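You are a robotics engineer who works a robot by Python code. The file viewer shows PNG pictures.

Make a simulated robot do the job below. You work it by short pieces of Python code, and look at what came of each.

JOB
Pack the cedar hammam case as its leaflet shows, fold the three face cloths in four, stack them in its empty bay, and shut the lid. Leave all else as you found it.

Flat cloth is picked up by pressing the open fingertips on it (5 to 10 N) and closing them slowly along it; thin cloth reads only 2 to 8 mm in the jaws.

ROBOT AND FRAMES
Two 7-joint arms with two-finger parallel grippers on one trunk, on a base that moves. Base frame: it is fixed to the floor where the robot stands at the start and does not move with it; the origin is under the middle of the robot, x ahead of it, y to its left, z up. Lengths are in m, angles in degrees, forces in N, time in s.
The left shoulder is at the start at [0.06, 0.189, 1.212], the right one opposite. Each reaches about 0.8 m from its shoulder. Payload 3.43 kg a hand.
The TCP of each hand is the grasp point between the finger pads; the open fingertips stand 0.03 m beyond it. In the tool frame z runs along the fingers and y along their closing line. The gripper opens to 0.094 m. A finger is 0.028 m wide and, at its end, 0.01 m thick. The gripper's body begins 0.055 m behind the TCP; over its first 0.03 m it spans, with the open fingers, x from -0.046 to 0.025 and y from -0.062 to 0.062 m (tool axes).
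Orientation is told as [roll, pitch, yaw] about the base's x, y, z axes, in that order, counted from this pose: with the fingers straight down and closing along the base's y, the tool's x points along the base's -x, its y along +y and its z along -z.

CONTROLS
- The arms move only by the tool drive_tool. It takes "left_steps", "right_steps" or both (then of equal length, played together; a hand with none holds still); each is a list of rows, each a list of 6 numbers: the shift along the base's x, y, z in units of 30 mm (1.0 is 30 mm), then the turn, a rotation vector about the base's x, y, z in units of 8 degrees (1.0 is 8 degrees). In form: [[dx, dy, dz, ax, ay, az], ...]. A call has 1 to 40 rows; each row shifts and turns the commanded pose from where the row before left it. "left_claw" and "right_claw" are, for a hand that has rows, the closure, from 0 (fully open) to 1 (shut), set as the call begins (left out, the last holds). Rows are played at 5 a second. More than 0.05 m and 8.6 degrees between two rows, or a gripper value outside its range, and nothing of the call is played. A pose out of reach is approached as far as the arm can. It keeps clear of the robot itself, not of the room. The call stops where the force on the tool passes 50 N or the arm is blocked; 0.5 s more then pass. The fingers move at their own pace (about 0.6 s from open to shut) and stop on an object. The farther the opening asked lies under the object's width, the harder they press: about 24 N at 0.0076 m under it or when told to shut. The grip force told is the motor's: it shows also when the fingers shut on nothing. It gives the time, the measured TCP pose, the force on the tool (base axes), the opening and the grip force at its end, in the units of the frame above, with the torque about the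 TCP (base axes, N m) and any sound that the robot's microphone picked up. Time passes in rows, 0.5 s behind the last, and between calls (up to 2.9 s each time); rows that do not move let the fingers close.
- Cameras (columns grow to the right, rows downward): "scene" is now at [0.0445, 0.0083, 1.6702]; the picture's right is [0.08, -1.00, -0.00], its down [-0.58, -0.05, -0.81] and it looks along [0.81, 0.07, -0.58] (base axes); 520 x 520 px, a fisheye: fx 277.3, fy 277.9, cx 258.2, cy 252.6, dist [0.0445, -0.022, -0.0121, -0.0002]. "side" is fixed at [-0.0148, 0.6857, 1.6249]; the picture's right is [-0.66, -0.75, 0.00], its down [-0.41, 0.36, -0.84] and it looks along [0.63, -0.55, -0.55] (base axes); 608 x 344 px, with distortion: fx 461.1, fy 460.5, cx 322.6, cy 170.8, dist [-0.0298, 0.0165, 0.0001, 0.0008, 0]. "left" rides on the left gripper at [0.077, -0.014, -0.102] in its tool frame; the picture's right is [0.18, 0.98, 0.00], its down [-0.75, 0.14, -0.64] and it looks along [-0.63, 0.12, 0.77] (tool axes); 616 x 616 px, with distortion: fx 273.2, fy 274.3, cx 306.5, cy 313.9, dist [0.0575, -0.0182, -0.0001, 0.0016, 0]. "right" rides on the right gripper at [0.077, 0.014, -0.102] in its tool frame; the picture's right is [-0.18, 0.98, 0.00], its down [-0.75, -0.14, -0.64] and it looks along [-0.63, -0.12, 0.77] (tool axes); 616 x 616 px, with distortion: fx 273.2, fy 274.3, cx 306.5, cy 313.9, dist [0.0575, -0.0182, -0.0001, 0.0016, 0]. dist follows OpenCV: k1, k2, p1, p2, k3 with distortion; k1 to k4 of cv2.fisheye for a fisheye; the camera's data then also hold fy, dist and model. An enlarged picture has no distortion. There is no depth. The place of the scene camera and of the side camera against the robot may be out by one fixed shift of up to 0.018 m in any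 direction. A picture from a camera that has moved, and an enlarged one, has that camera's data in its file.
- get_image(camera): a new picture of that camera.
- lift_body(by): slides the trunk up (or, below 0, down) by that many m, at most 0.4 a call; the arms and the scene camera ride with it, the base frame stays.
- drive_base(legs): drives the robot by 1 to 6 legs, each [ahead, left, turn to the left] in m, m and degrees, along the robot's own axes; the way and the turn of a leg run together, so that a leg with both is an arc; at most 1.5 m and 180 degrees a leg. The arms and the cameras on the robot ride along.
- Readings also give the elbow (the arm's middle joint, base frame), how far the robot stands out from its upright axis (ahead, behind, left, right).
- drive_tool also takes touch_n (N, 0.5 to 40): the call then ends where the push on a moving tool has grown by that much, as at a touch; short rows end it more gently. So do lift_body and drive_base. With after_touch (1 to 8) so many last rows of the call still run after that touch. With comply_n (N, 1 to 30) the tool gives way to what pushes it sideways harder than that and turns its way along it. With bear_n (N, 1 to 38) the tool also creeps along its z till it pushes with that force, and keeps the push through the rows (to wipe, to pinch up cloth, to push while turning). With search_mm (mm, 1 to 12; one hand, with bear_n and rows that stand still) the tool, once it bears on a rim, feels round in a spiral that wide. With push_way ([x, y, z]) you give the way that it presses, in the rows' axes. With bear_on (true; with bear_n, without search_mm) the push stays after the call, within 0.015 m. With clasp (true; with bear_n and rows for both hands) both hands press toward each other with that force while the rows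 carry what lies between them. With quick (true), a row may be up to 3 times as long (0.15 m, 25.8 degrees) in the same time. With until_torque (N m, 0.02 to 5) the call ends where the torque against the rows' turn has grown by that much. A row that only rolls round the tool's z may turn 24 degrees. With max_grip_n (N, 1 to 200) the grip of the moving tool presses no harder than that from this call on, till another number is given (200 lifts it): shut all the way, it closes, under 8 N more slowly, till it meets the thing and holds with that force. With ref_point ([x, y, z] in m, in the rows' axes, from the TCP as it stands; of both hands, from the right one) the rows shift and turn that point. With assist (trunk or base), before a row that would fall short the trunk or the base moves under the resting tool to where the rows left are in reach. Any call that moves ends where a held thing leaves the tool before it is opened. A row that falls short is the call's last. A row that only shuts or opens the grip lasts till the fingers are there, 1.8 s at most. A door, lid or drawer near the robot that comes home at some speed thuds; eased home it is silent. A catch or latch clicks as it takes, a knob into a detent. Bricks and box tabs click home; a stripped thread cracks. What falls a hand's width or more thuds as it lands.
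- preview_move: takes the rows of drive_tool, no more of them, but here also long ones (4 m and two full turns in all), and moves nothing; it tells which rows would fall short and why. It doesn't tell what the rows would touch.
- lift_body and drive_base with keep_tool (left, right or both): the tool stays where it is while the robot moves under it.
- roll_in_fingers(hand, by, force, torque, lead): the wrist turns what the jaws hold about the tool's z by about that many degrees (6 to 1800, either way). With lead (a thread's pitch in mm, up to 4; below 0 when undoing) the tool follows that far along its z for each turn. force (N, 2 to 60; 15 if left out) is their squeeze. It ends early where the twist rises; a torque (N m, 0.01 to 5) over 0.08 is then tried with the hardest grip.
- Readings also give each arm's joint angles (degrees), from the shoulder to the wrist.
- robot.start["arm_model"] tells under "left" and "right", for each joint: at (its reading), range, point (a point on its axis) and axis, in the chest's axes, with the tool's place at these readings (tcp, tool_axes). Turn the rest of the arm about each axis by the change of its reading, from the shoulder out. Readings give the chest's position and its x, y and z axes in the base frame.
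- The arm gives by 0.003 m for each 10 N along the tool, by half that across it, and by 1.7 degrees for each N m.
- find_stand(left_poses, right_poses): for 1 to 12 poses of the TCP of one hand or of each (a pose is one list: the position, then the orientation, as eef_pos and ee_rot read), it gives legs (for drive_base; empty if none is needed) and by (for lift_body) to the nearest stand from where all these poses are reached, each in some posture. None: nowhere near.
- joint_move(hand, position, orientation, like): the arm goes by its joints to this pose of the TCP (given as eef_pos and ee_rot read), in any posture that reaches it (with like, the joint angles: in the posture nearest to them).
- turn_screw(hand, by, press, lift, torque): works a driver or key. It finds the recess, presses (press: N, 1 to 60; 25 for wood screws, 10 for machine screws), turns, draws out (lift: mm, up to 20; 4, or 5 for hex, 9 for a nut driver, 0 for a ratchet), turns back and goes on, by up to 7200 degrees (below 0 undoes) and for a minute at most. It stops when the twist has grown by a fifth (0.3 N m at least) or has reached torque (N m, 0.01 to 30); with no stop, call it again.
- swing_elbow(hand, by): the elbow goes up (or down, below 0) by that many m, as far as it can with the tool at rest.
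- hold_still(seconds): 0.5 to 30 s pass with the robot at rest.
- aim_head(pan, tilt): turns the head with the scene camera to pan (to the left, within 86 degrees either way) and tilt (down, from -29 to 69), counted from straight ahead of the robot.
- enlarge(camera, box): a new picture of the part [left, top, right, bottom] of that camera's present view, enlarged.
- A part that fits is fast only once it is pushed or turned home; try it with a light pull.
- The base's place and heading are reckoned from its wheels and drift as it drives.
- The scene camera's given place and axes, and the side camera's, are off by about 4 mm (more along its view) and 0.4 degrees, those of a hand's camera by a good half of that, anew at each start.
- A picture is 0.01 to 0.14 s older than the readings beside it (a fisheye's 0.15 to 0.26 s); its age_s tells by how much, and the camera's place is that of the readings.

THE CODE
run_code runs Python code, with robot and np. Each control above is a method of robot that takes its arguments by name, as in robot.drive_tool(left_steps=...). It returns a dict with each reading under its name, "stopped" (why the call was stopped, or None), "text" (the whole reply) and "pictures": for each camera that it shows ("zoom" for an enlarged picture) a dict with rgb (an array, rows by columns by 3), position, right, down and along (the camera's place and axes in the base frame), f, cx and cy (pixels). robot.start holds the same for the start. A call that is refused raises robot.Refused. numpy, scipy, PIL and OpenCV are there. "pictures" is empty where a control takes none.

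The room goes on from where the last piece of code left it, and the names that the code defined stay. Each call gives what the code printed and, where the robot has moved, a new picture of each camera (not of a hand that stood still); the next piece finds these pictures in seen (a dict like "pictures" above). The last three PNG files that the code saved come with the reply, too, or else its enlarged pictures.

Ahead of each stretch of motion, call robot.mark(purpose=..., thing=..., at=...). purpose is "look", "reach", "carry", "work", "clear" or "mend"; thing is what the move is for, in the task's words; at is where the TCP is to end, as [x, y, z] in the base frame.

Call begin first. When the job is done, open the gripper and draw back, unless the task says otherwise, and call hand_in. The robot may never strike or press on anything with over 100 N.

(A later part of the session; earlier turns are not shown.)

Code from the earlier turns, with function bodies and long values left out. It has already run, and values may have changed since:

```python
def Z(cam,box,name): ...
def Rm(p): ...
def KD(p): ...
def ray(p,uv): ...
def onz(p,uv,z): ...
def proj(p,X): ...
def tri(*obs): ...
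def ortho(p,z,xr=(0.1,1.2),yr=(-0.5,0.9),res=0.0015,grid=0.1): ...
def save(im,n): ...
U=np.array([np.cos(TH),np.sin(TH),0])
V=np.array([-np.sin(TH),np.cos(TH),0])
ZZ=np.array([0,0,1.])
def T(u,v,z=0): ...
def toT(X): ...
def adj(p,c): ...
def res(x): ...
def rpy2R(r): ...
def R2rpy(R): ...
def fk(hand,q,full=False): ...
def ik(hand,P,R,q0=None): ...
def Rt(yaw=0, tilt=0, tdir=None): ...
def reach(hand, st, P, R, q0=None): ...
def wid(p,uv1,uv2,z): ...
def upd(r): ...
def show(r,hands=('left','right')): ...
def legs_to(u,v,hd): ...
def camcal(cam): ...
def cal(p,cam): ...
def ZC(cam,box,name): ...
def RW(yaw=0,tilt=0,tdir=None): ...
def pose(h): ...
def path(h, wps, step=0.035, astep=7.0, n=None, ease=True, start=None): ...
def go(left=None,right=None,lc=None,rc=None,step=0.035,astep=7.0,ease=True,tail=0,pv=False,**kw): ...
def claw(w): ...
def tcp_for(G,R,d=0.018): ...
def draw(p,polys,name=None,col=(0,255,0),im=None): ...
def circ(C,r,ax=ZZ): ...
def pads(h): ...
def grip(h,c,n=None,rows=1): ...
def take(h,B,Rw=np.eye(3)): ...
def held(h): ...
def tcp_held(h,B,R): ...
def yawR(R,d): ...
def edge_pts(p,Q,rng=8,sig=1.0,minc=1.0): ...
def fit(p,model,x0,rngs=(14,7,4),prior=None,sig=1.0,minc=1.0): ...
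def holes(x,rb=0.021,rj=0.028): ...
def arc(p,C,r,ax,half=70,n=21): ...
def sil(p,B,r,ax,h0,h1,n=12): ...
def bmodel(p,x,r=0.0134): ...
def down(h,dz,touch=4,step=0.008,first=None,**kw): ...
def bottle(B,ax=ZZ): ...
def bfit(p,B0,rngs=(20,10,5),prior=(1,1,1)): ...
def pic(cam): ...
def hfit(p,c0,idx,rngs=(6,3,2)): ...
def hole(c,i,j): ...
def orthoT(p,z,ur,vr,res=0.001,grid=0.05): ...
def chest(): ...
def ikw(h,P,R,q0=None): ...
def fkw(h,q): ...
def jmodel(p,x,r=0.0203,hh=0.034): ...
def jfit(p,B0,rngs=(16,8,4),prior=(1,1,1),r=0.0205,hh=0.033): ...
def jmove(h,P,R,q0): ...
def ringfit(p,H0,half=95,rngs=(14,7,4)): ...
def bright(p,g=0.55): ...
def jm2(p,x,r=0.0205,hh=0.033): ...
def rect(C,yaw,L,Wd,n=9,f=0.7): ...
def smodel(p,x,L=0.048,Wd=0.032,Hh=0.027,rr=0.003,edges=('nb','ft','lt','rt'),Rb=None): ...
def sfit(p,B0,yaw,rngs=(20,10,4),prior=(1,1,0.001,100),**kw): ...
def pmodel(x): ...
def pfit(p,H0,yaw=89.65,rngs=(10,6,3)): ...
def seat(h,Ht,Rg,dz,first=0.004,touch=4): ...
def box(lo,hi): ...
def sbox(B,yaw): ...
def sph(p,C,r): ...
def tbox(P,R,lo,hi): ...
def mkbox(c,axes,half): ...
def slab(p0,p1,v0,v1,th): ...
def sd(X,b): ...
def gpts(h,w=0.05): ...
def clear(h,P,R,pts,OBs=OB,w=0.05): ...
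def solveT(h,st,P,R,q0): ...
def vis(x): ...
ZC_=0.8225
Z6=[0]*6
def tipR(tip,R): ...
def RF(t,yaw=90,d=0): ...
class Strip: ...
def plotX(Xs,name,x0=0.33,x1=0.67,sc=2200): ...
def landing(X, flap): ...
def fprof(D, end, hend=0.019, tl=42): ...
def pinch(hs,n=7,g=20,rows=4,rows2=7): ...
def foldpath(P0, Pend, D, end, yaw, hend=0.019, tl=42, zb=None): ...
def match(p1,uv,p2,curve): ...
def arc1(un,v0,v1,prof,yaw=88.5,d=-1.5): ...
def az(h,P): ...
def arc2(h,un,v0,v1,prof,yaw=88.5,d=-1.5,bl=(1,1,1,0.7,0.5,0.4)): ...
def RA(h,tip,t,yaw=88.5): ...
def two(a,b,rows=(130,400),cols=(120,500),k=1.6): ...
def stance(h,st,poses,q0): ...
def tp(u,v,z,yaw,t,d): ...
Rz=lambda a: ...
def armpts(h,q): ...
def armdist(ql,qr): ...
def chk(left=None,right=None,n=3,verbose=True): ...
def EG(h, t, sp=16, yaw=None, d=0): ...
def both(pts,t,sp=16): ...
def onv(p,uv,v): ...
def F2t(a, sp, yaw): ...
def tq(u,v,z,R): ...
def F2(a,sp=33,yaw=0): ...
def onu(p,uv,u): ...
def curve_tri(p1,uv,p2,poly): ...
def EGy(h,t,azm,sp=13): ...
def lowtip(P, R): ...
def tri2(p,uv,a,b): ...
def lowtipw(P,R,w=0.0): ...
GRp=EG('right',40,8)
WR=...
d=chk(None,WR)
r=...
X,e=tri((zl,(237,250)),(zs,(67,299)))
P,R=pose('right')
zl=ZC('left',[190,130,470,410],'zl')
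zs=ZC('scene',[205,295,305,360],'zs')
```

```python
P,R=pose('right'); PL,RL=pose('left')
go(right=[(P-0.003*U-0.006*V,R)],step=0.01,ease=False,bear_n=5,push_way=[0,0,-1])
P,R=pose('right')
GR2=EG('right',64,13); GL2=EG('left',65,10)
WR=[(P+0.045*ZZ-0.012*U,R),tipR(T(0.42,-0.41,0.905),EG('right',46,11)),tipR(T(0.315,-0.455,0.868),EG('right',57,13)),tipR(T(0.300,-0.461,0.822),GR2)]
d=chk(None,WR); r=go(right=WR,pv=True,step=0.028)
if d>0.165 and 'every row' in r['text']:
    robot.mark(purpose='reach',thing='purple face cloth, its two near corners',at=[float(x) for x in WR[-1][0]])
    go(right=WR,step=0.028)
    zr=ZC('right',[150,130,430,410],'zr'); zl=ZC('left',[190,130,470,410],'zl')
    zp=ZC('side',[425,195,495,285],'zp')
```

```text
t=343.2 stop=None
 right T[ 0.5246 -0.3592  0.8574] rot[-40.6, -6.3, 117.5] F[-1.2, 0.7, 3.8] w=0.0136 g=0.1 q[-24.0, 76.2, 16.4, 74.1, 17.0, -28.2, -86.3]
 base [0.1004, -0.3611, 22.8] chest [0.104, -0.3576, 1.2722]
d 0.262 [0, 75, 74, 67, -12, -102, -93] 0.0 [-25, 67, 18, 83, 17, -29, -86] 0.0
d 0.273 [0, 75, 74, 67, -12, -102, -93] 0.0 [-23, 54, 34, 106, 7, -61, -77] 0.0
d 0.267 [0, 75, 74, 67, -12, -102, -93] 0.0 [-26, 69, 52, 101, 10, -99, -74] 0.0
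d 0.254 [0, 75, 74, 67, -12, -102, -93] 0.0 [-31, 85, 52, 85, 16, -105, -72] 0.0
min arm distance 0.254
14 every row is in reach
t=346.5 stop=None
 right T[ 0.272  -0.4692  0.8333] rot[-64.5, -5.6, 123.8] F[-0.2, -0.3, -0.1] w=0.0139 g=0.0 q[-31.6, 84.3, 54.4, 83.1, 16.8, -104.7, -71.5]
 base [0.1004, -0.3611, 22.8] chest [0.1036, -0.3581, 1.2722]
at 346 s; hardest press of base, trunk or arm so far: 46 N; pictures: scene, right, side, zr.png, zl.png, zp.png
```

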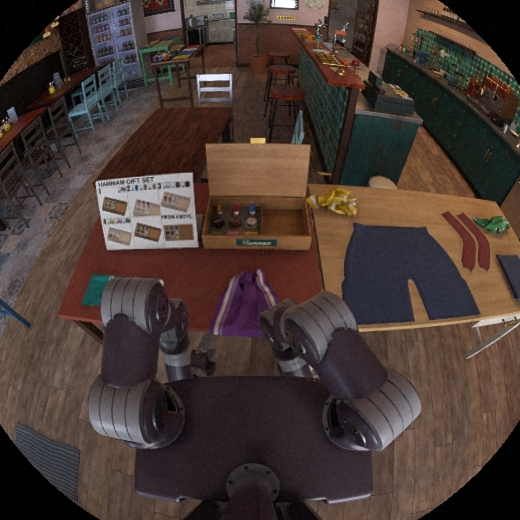

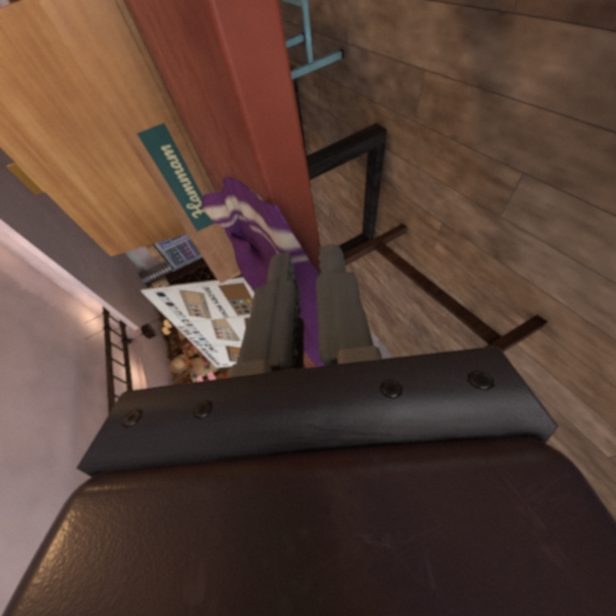

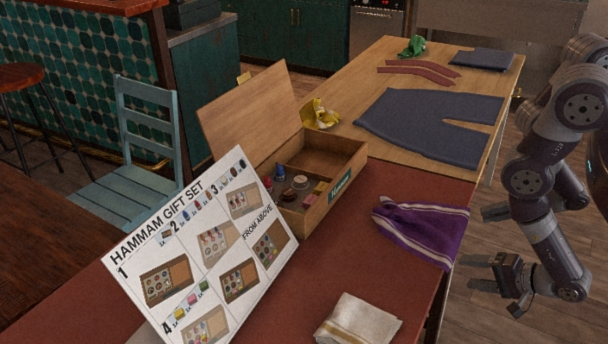

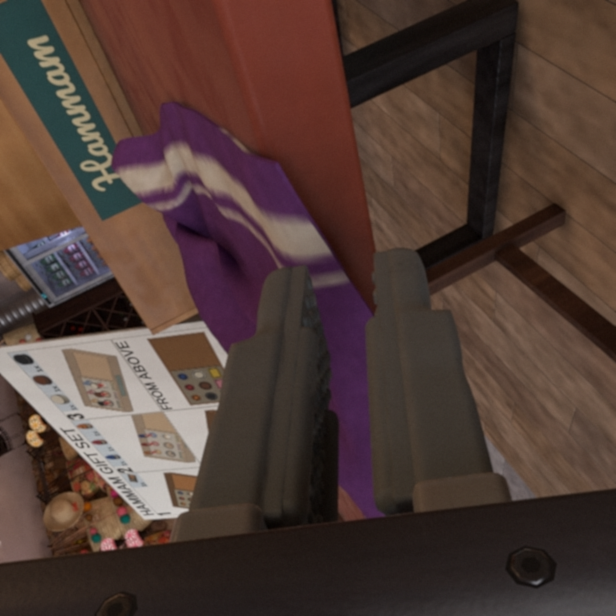

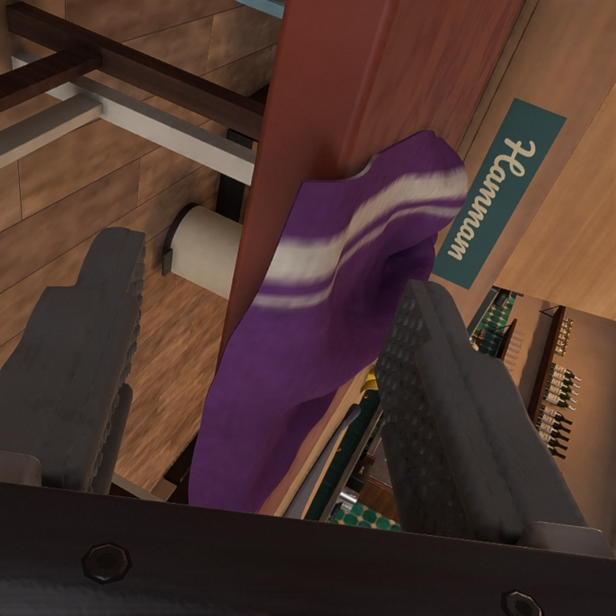

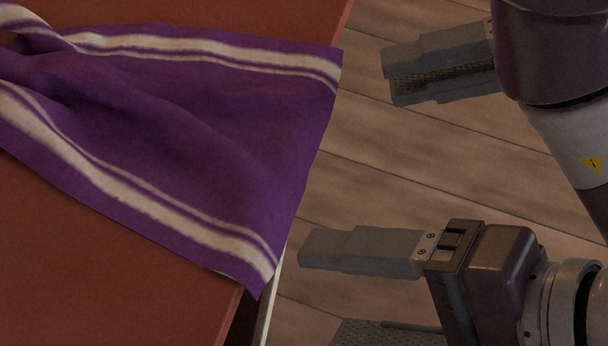

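```python
for n,uv in [('B',(277,162)),('B stripe',(320,237)),('B thin',(343,277)),('side@bevel',(250,152)),('bevel',(222,5)),('low',(352,110)),('low',(333,5))]:
    print(n,[np.round(onu(zr,uv,u),4).tolist() for u in (0.322,0.328,0.334,0.340)])
for n,uv in [('A',(302,182)),('A stripe',(274,257)),('bevel',(345,180))]:
    print(n,[np.round(onu(zl,uv,u),4).tolist() for u in (0.322,0.328,0.334,0.340)])
```

```text
B [[0.322, -0.4918, 0.8198], [0.328, -0.4882, 0.8182], [0.334, -0.4846, 0.8165], [0.34, -0.481, 0.8148]]
B stripe [[0.322, -0.4667, 0.8142], [0.328, -0.4619, 0.8123], [0.334, -0.4572, 0.8103], [0.34, -0.4524, 0.8084]]
B thin [[0.322, -0.4501, 0.8105], [0.328, -0.4445, 0.8084], [0.334, -0.439, 0.8062], [0.34, -0.4335, 0.8041]]
side@bevel [[0.322, -0.4968, 0.8253], [0.328, -0.4935, 0.8239], [0.334, -0.4901, 0.8224], [0.34, -0.4867, 0.821]]
bevel [[0.322, -0.5259, 0.8215], [0.328, -0.5239, 0.8199], [0.334, -0.5219, 0.8183], [0.34, -0.5198, 0.8167]]
low [[0.322, -0.4957, 0.7986], [0.328, -0.4923, 0.796], [0.334, -0.4888, 0.7933], [0.34, -0.4854, 0.7906]]
low [[0.322, -0.5182, 0.7988], [0.328, -0.5159, 0.7962], [0.334, -0.5135, 0.7935], [0.34, -0.5111, 0.7909]]
A [[0.322, -0.2042, 0.815], [0.328, -0.2077, 0.8131], [0.334, -0.2112, 0.8113], [0.34, -0.2147, 0.8095]]
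A stripe [[0.322, -0.229, 0.8127], [0.328, -0.2336, 0.8107], [0.334, -0.2382, 0.8088], [0.34, -0.2427, 0.8069]]
bevel [[0.322, -0.199, 0.8254], [0.328, -0.2023, 0.8241], [0.334, -0.2055, 0.8227], [0.34, -0.2088, 0.8213]]
at 346 s; hardest press of base, trunk or arm so far: 46 N; pictures: none, as the robot has not moved
```

```python
WL=[tipR(T(0.305,-0.227,0.817),GL2),tipR(T(0.3465,-0.229,0.816),GL2),tipR(T(0.3465,-0.229,0.832),GL2)]
WR=[tipR(T(0.305,-0.462,0.817),GR2),tipR(T(0.3435,-0.462,0.816),GR2),tipR(T(0.3435,-0.462,0.832),GR2)]
d=chk(WL,WR,verbose=False)
robot.mark(purpose='reach',thing='purple face cloth, its two near corners',at=[float(x) for x in WR[-1][0]])
go(left=WL,right=WR,step=0.008,lc=claw(0.045),rc=claw(0.045))
zr=ZC('right',[230,190,410,370],'zr'); zl=ZC('left',[210,190,390,370],'zl')
```

```text
min arm distance 0.247
t=348.9 stop=None
 left T[ 0.3195 -0.2244  0.8438] rot[65.5, -3.9, -76.8] F[-0.7, 0.0, 1.3] w=0.0452 g=0.1 q[-4.6, 70.1, 70.8, 68.9, -6.2, -95.2, -89.1]
 right T[ 0.3179 -0.4684  0.8451] rot[-64.4, -5.6, 123.9] F[-0.5, -0.1, -0.2] w=0.0452 g=0.1 q[-20.5, 78.9, 51.8, 85.1, 6.3, -100.2, -79.7]
 base [0.1004, -0.3611, 22.8] chest [0.1041, -0.3583, 1.2722]
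at 349 s; hardest press of base, trunk or arm so far: 46 N; pictures: scene, right, left, side, zr.png, zl.png
```

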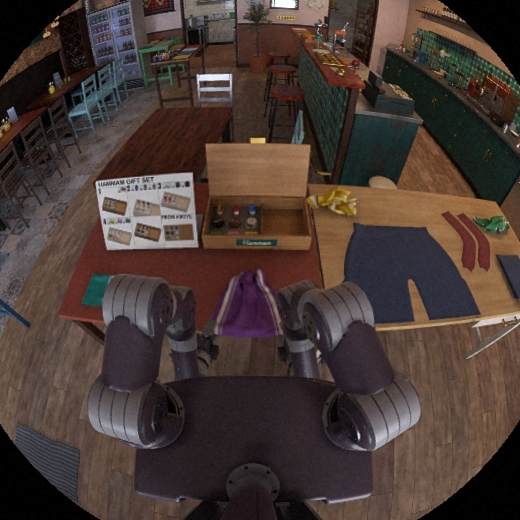

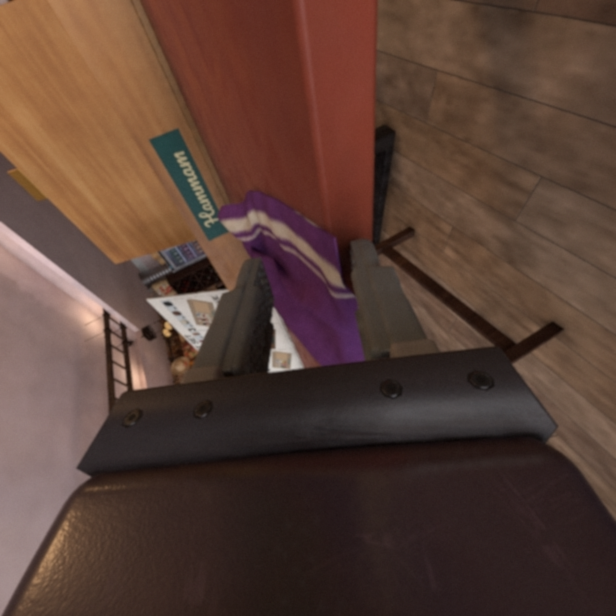

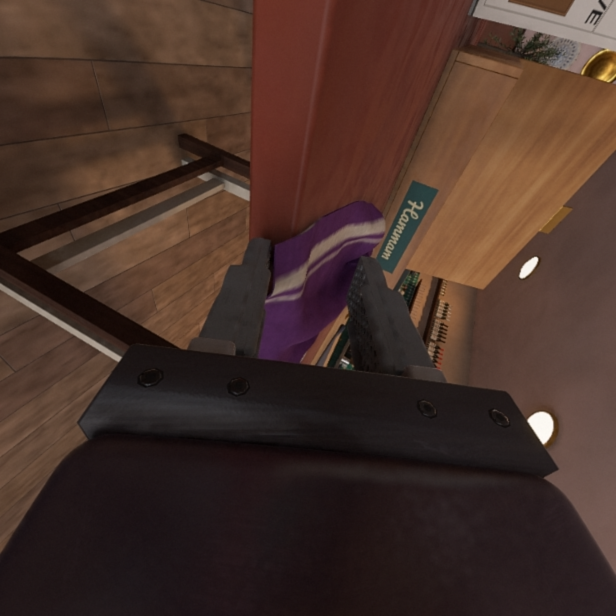

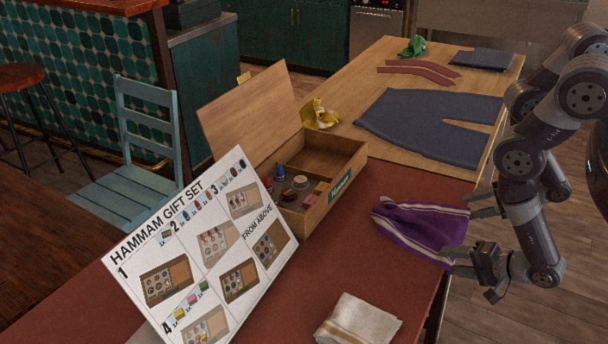

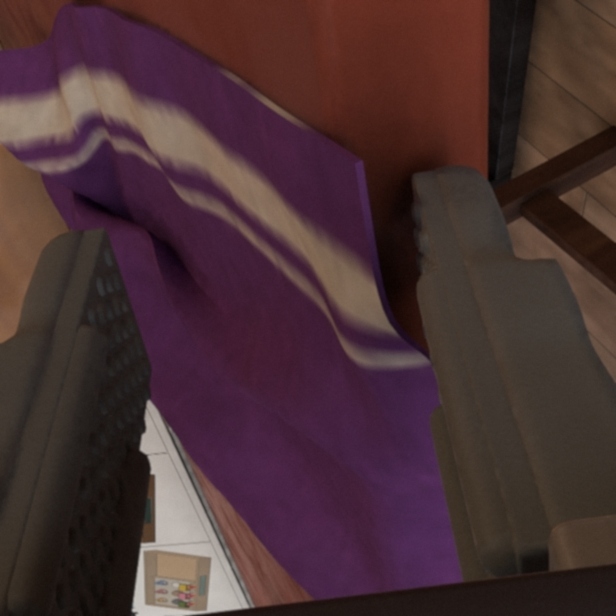

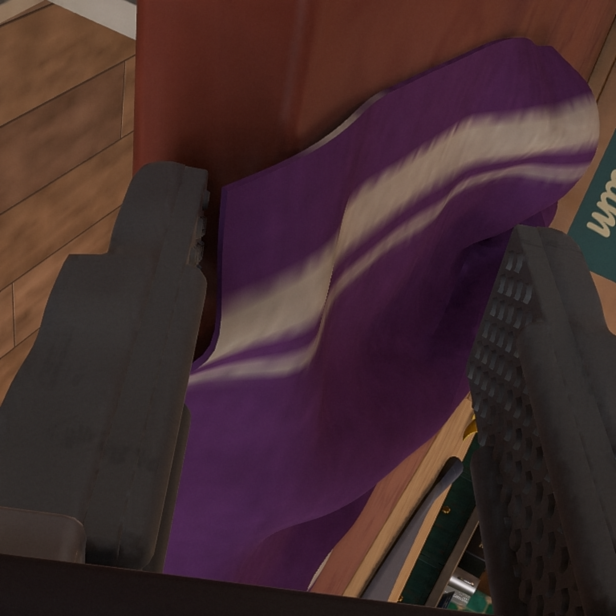

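```python
r=upd(robot.drive_tool(left_steps=[Z6],right_steps=[Z6],left_claw=1.0,right_claw=1.0,max_grip_n=18)); show(r)
zl=ZC('left',[250,200,390,340],'zl'); zr=ZC('right',[235,200,375,340],'zr')
```

```text
t=350.8 stop=None
 left T[ 0.3201 -0.2239  0.8444] rot[65.6, -4.1, -76.7] F[-0.8, -0.1, 1.0] w=0.0020 g=23.9 q[-4.5, 70.1, 70.8, 68.8, -6.4, -95.2, -89.0]
 right T[ 0.3172 -0.4679  0.8453] rot[-64.2, -6.1, 123.8] F[-0.5, -0.6, 0.0] w=0.0020 g=23.7 q[-20.4, 78.7, 51.8, 85.3, 6.0, -100.0, -79.3]
 base [0.1004, -0.3611, 22.8] chest [0.1039, -0.358, 1.2722]
  ! left_mean force: [-1.82, -0.29, 0.93]
  ! right_mean force: [-0.61, -0.41, -0.26]
at 351 s; hardest press of base, trunk or arm so far: 46 N; pictures: scene, right, left, side, zl.png, zr.png
```

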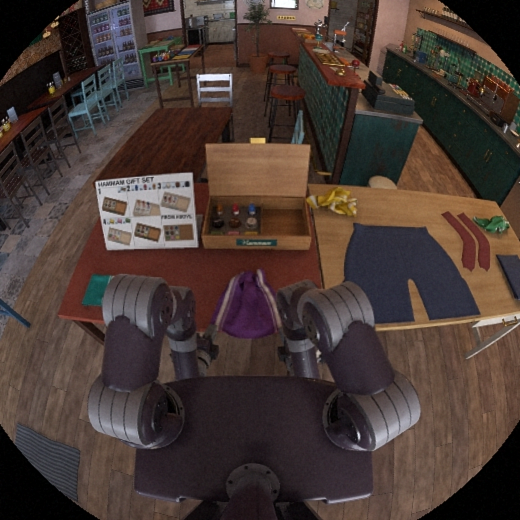

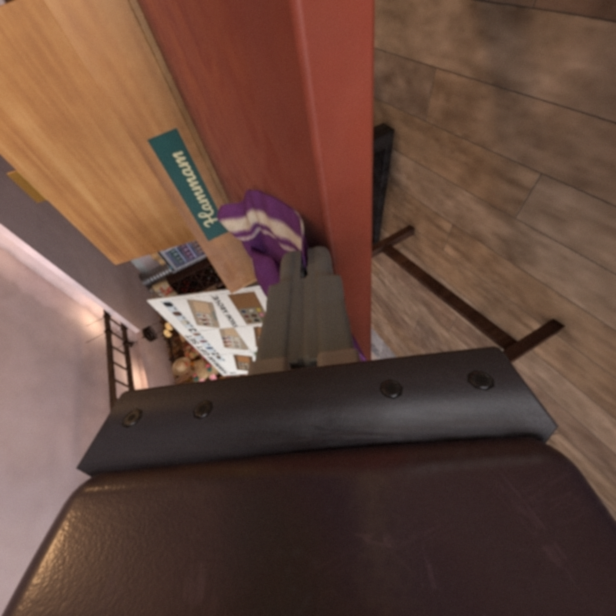

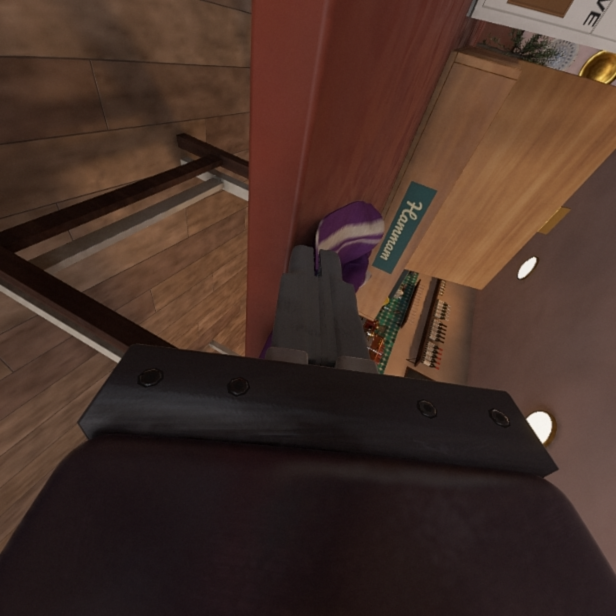

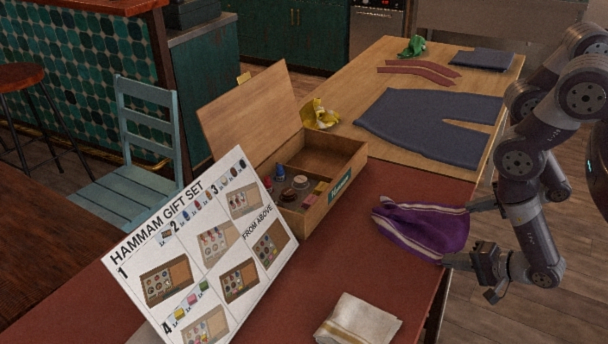

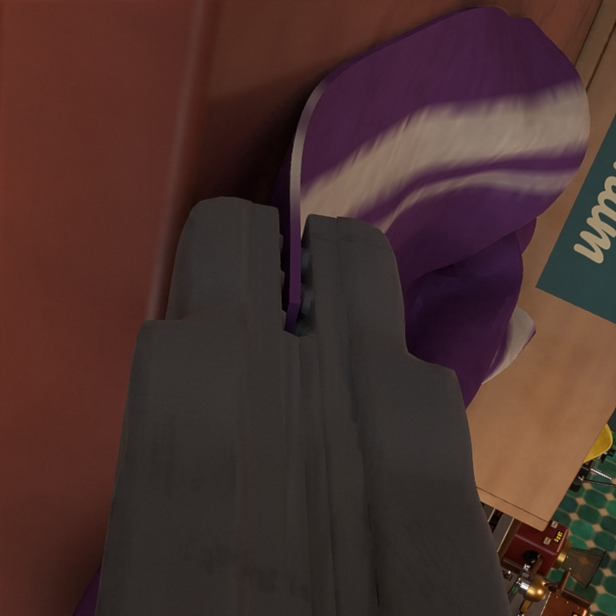

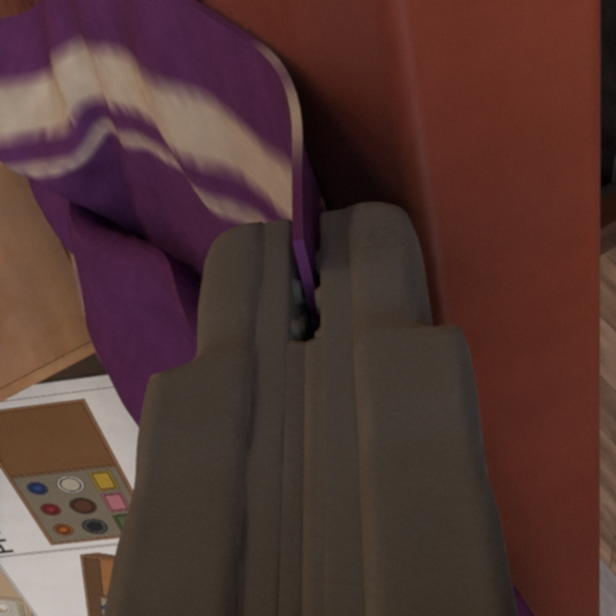

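```python
plan=[both((0.352,-0.230,-0.462,0.865),60,12),both((0.385,-0.231,-0.464,0.94),54,13),both((0.425,-0.232,-0.467,1.03),49,13),both((0.44,-0.232,-0.468,1.115),48,13)]
WL=[p[0] for p in plan]; WR=[p[1] for p in plan]
d=chk(WL,WR); r=go(left=WL,right=WR,pv=True,step=0.028)
if d>0.165 and 'every row' in r['text']:
    robot.mark(purpose='work',thing='purple face cloth, let it hang out flat',at=[float(x) for x in WL[-1][0]])
    go(left=WL,right=WR,step=0.028)
    pl=pic('left');pr=pic('right')
    zs=ZC('scene',[185,215,315,325],'zs')
```

```text
d 0.269 [-1, 57, 71, 81, -12, -89, -90] 0.0 [-19, 69, 52, 95, 6, -96, -79] 0.0
d 0.274 [0, 36, 64, 100, -14, -75, -87] 0.0 [-13, 48, 46, 113, -2, -82, -82] 0.0
d 0.276 [0, 18, 50, 114, -17, -52, -80] 0.0 [-9, 29, 33, 125, -7, -58, -80] 0.0
d 0.277 [0, 5, 38, 121, -23, -35, -71] 0.0 [-8, 16, 23, 131, -10, -39, -76] 0.0
min arm distance 0.268
13 every row is in reach
t=353.8 stop=None
 left T[ 0.418  -0.2254  1.1339] rot[48.4, -8.4, -77.3] F[-0.3, -0.2, 0.2] w=0.0020 g=24.1 q[-0.5, 4.3, 41.0, 120.0, -22.6, -35.1, -71.4]
 right T[ 0.4186 -0.4757  1.1344] rot[-49.1, -8.6, 122.2] F[-0.7, -0.3, -0.5] w=0.0020 g=23.5 q[-7.8, 15.1, 25.0, 130.4, -10.5, -40.4, -76.4]
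 base [0.1004, -0.3611, 22.8] chest [0.1042, -0.3584, 1.276]
at 354 s; hardest press of base, trunk or arm so far: 46 N; pictures: scene, right, left, side, zs.png
```

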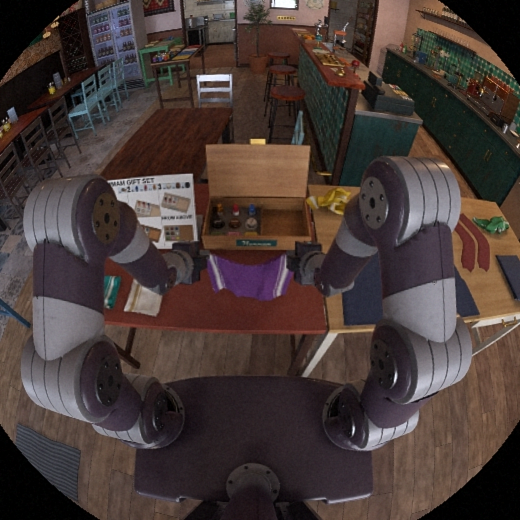

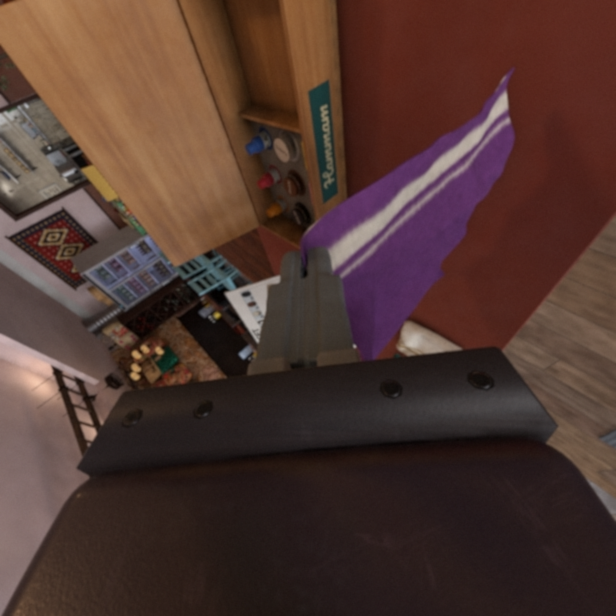

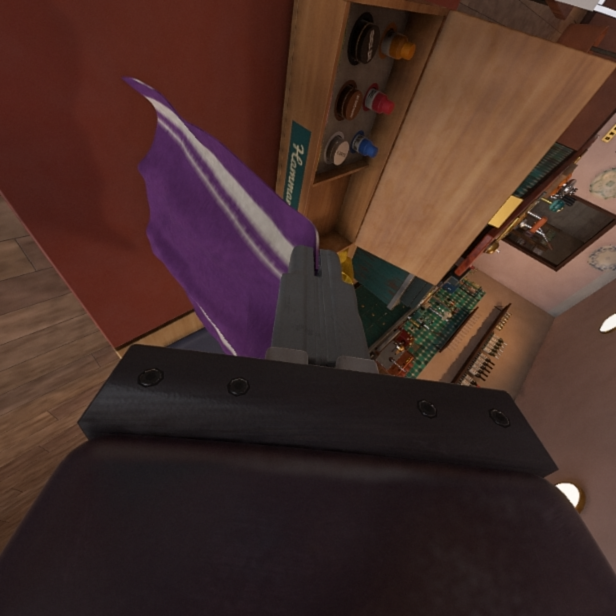

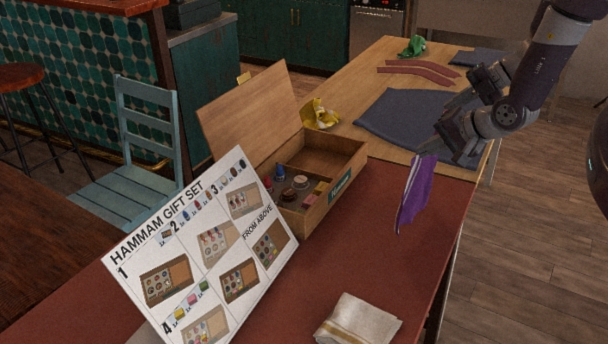

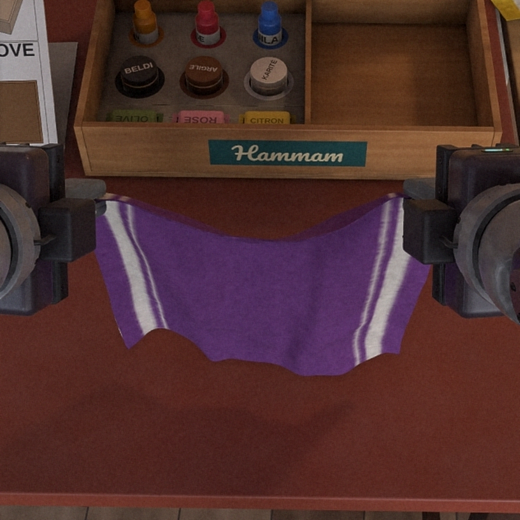

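```python
a,b=both((0.44,-0.227,-0.472,1.112),48,13)
go(left=[a],right=[b],step=0.003,ease=False,tail=1)
pl=pic('left');pr=pic('right')
zs=ZC('scene',[185,215,315,325],'zs')
zp=ZC('side',[375,135,475,245],'zp')
```

```text
t=357.8 stop=None
 left T[ 0.4185 -0.2206  1.1319] rot[49.0, -8.8, -78.0] F[-0.3, 0.1, 0.8] w=0.0020 g=24.3 q[1.2, 5.0, 41.2, 119.9, -25.3, -36.7, -70.7]
 right T[ 0.4184 -0.4783  1.1311] rot[-48.7, -8.7, 122.1] F[-0.7, -0.3, -0.5] w=0.0020 g=23.8 q[-7.1, 15.5, 25.2, 130.2, -11.4, -40.3, -76.1]
 base [0.1004, -0.3611, 22.8] chest [0.1043, -0.3585, 1.2761]
at 358 s; hardest press of base, trunk or arm so far: 46 N; pictures: scene, right, left, side, zs.png, zp.png
```

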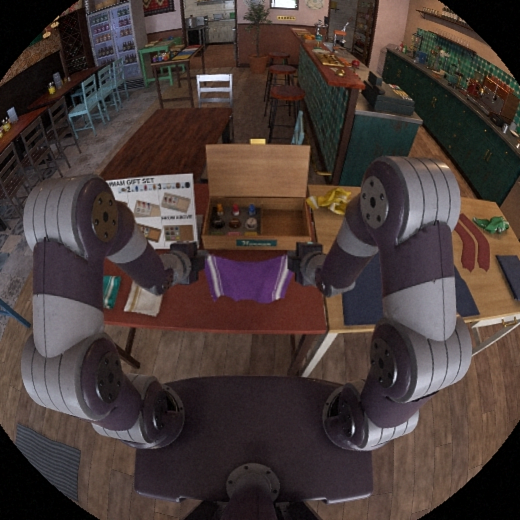

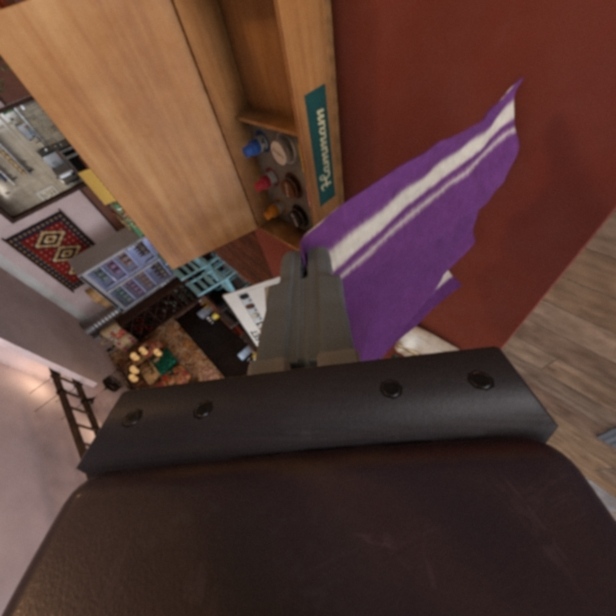

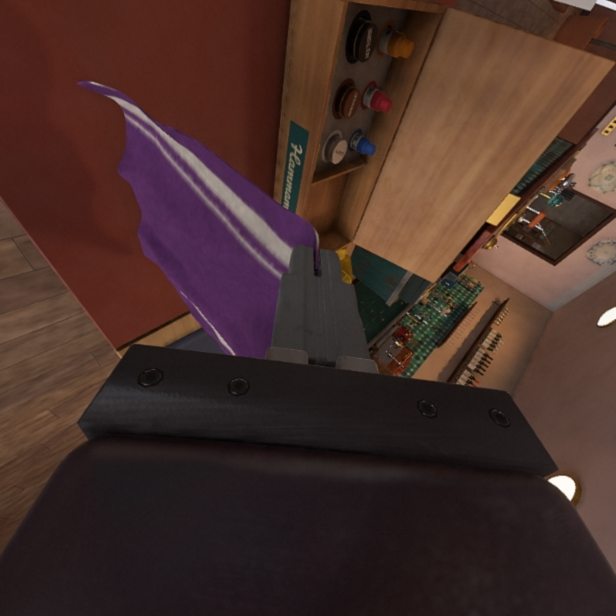

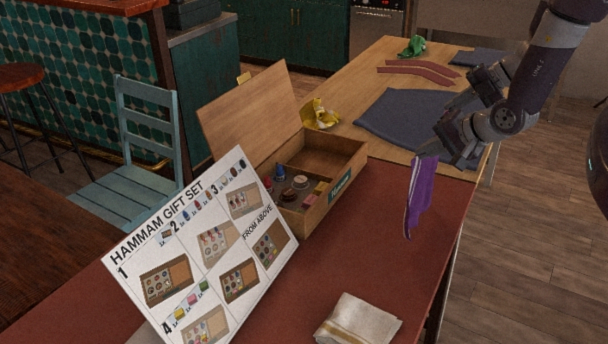

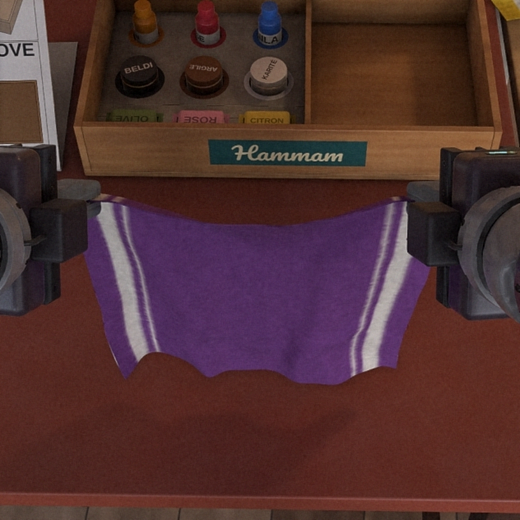

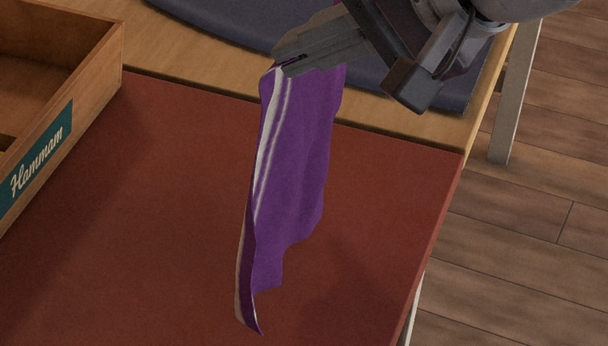

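```python
plan=[both((0.449,-0.225,-0.474,1.088),48,13),both((0.48,-0.225,-0.475,1.068),48,13),both((0.52,-0.225,-0.475,1.036),49,13),both((0.56,-0.225,-0.475,0.996),50,13),both((0.598,-0.225,-0.475,0.955),50,13)]
WL=[p[0] for p in plan]; WR=[p[1] for p in plan]
d=chk(WL,WR); r=go(left=WL,right=WR,pv=True,step=0.02)
if d>0.165 and 'every row' in r['text']:
    robot.mark(purpose='work',thing='purple face cloth, first fold',at=[float(x) for x in WL[-1][0]])
    go(left=WL,right=WR,step=0.02)
    pl=pic('left');pr=pic('right')
    zs=ZC('scene',[185,215,315,325],'zs')
    save(orthoT(zs,ZC_,(0.38,0.68),(-0.55,-0.15),0.0005),'o')
```

```text
d 0.29 [1, 10, 43, 116, -24, -39, -73] 0.0 [-7, 20, 27, 127, -11, -44, -77] 0.0
d 0.291 [1, 17, 43, 108, -24, -38, -72] 0.0 [-6, 27, 26, 119, -12, -42, -76] 0.0
d 0.291 [1, 28, 42, 98, -24, -38, -72] 0.0 [-5, 37, 25, 109, -13, -42, -76] 0.0
d 0.291 [1, 40, 39, 86, -24, -37, -72] 0.0 [-4, 48, 24, 98, -14, -41, -76] 0.0
d 0.291 [1, 52, 35, 74, -26, -34, -69] 0.0 [-4, 59, 20, 86, -16, -37, -74] 0.0
min arm distance 0.287
13 every row is in reach
t=361.3 stop=None
 left T[ 0.5749 -0.218   0.9733] rot[50.6, -8.2, -77.3] F[-0.7, -0.4, 0.9] w=0.0020 g=24.3 q[0.5, 49.8, 36.4, 74.9, -25.0, -33.6, -69.4]
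 right T[ 0.5762 -0.4818  0.9738] rot[-50.5, -7.9, 122.2] F[-0.7, -0.5, -0.1] w=0.0020 g=23.9 q[-3.9, 56.4, 22.0, 86.1, -15.7, -36.0, -74.5]
 base [0.1004, -0.3611, 22.8] chest [0.1055, -0.3579, 1.2699]
at 361 s; hardest press of base, trunk or arm so far: 46 N; pictures: scene, right, left, side, zs.png, o.png
```

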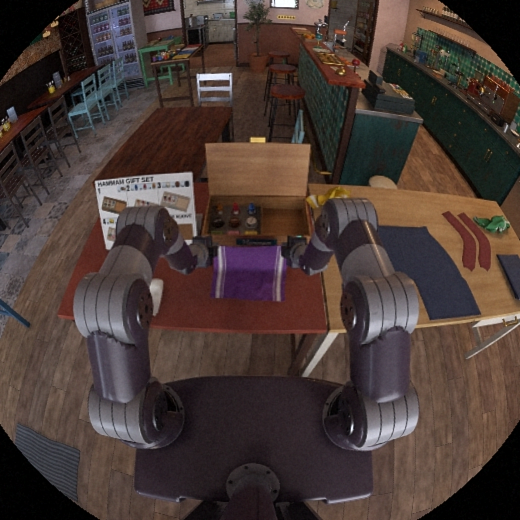

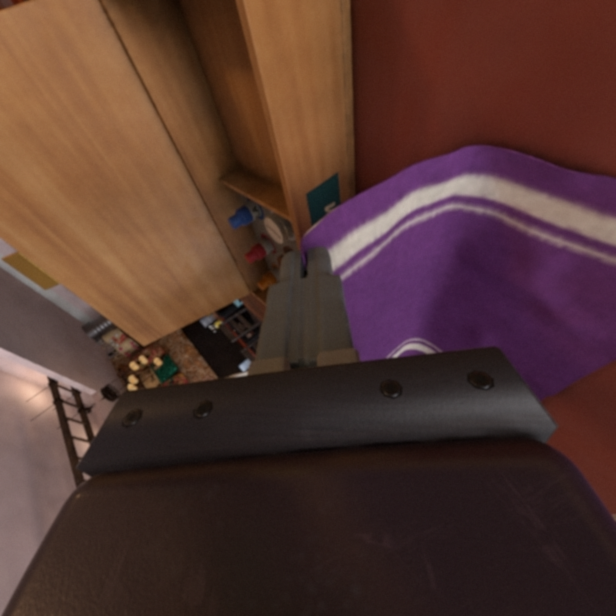

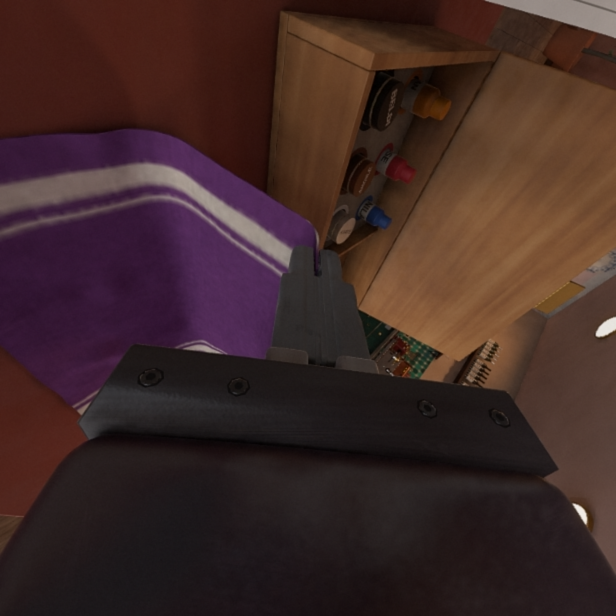

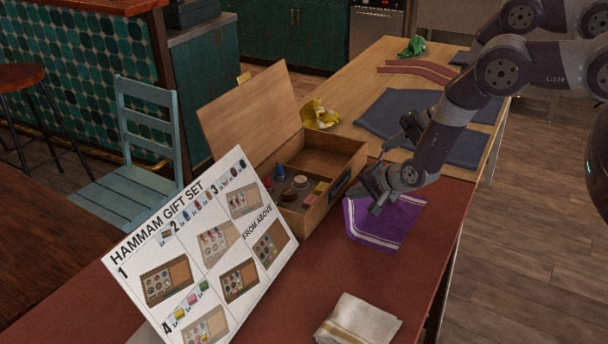

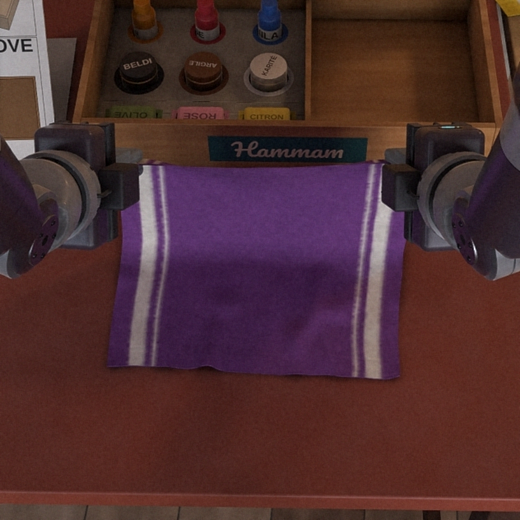

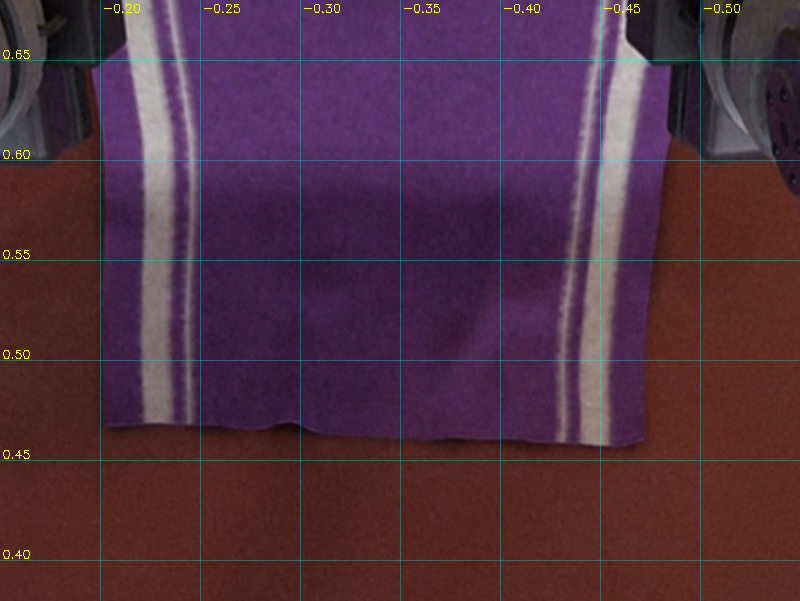

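```python
pts=[(285,250),(255,232),(220,209),(185,184),(160,174),(120,178),(60,189),(3,198)]
print(np.round([onv(pl,uv,-0.231) for uv in pts],3))
pts=[(338,252),(375,227),(410,205),(445,190),(470,184),(500,191),(560,212),(612,226)]
print(np.round([onv(pr,uv,-0.464) for uv in pts],3))
print([toT(onz(pr,[uv],ZC_)).tolist() for uv in pts[4:]])
print('near edge L cam',toT(onz(pl,[(3,349)],ZC_)),toT(onz(pl,[(70,403)],ZC_)),'R cam',toT(onz(pr,[(612,362)],ZC_)),toT(onz(pr,[(548,398)],ZC_)))
```

```text
[[ 0.604 -0.231  0.929]
 [ 0.599 -0.231  0.906]
 [ 0.596 -0.231  0.877]
 [ 0.593 -0.231  0.844]
 [ 0.586 -0.231  0.827]
 [ 0.563 -0.231  0.822]
 [ 0.531 -0.231  0.82 ]
 [ 0.507 -0.231  0.817]]
[[ 0.605 -0.464  0.924]
 [ 0.602 -0.464  0.892]
 [ 0.597 -0.464  0.862]
 [ 0.588 -0.464  0.836]
 [ 0.578 -0.464  0.823]
 [ 0.56  -0.464  0.822]
 [ 0.525 -0.464  0.827]
 [ 0.502 -0.464  0.827]]
[[0.5787031004907845, -0.4636723411600468, 0.8225], [0.5596324093297423, -0.46411869881542805, 0.8225], [0.5256992563781879, -0.46097653197677774, 0.8225], [0.5021782968204019, -0.4609544678795363, 0.8225]]
near edge L cam [ 0.4573 -0.3232  0.8225] [ 0.4548 -0.4233  0.8225] R cam [ 0.4523 -0.3693  0.8225] [ 0.4559 -0.2914  0.8225]
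at 361 s; hardest press of base, trunk or arm so far: 46 N; pictures: none, as the robot has not moved
```

```python
def both2(x,z,vl,vr,t,sp=13,ul=0.461,ur=0.453): return tipR(T(ul+x,vl,z),EG('left',t,sp)),tipR(T(ur+x,vr,z),EG('right',t,sp))
plan=[both2(0.133,0.945,-0.225,-0.474,50),both2(0.116,0.931,-0.225,-0.473,50),both2(0.083,0.899,-0.224,-0.471,50),both2(0.048,0.868,-0.223,-0.468,50),both2(0.027,0.849,-0.222,-0.467,50),both2(0.015,0.840,-0.222,-0.466,50)]
WL=[p[0] for p in plan]; WR=[p[1] for p in plan]
if chk(WL,WR,verbose=False)>0.165:
    robot.mark(purpose='work',thing='purple face cloth, first fold',at=[float(x) for x in WL[-1][0]])
    go(left=WL,right=WR,step=0.016)
    zs=ZC('scene',[185,235,315,335],'zs')
    save(orthoT(zs,0.824,(0.38,0.68),(-0.55,-0.15),0.0005),'o')
```

```text
min arm distance 0.285
t=364.1 stop=None
 left T[ 0.4542 -0.2146  0.8592] rot[50.6, -8.4, -77.9] F[-0.3, 0.0, 1.2] w=0.0020 g=23.7 q[1.9, 60.0, 50.6, 74.9, -18.3, -56.4, -81.4]
 right T[ 0.4455 -0.4728  0.8585] rot[-50.6, -8.5, 122.2] F[-0.5, -0.4, 0.0] w=0.0020 g=23.6 q[-7.7, 67.3, 36.5, 87.8, -7.4, -62.7, -81.0]
 base [0.1004, -0.3611, 22.8] chest [0.1052, -0.3579, 1.27]
at 364 s; hardest press of base, trunk or arm so far: 46 N; pictures: scene, right, left, side, zs.png, o.png
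```

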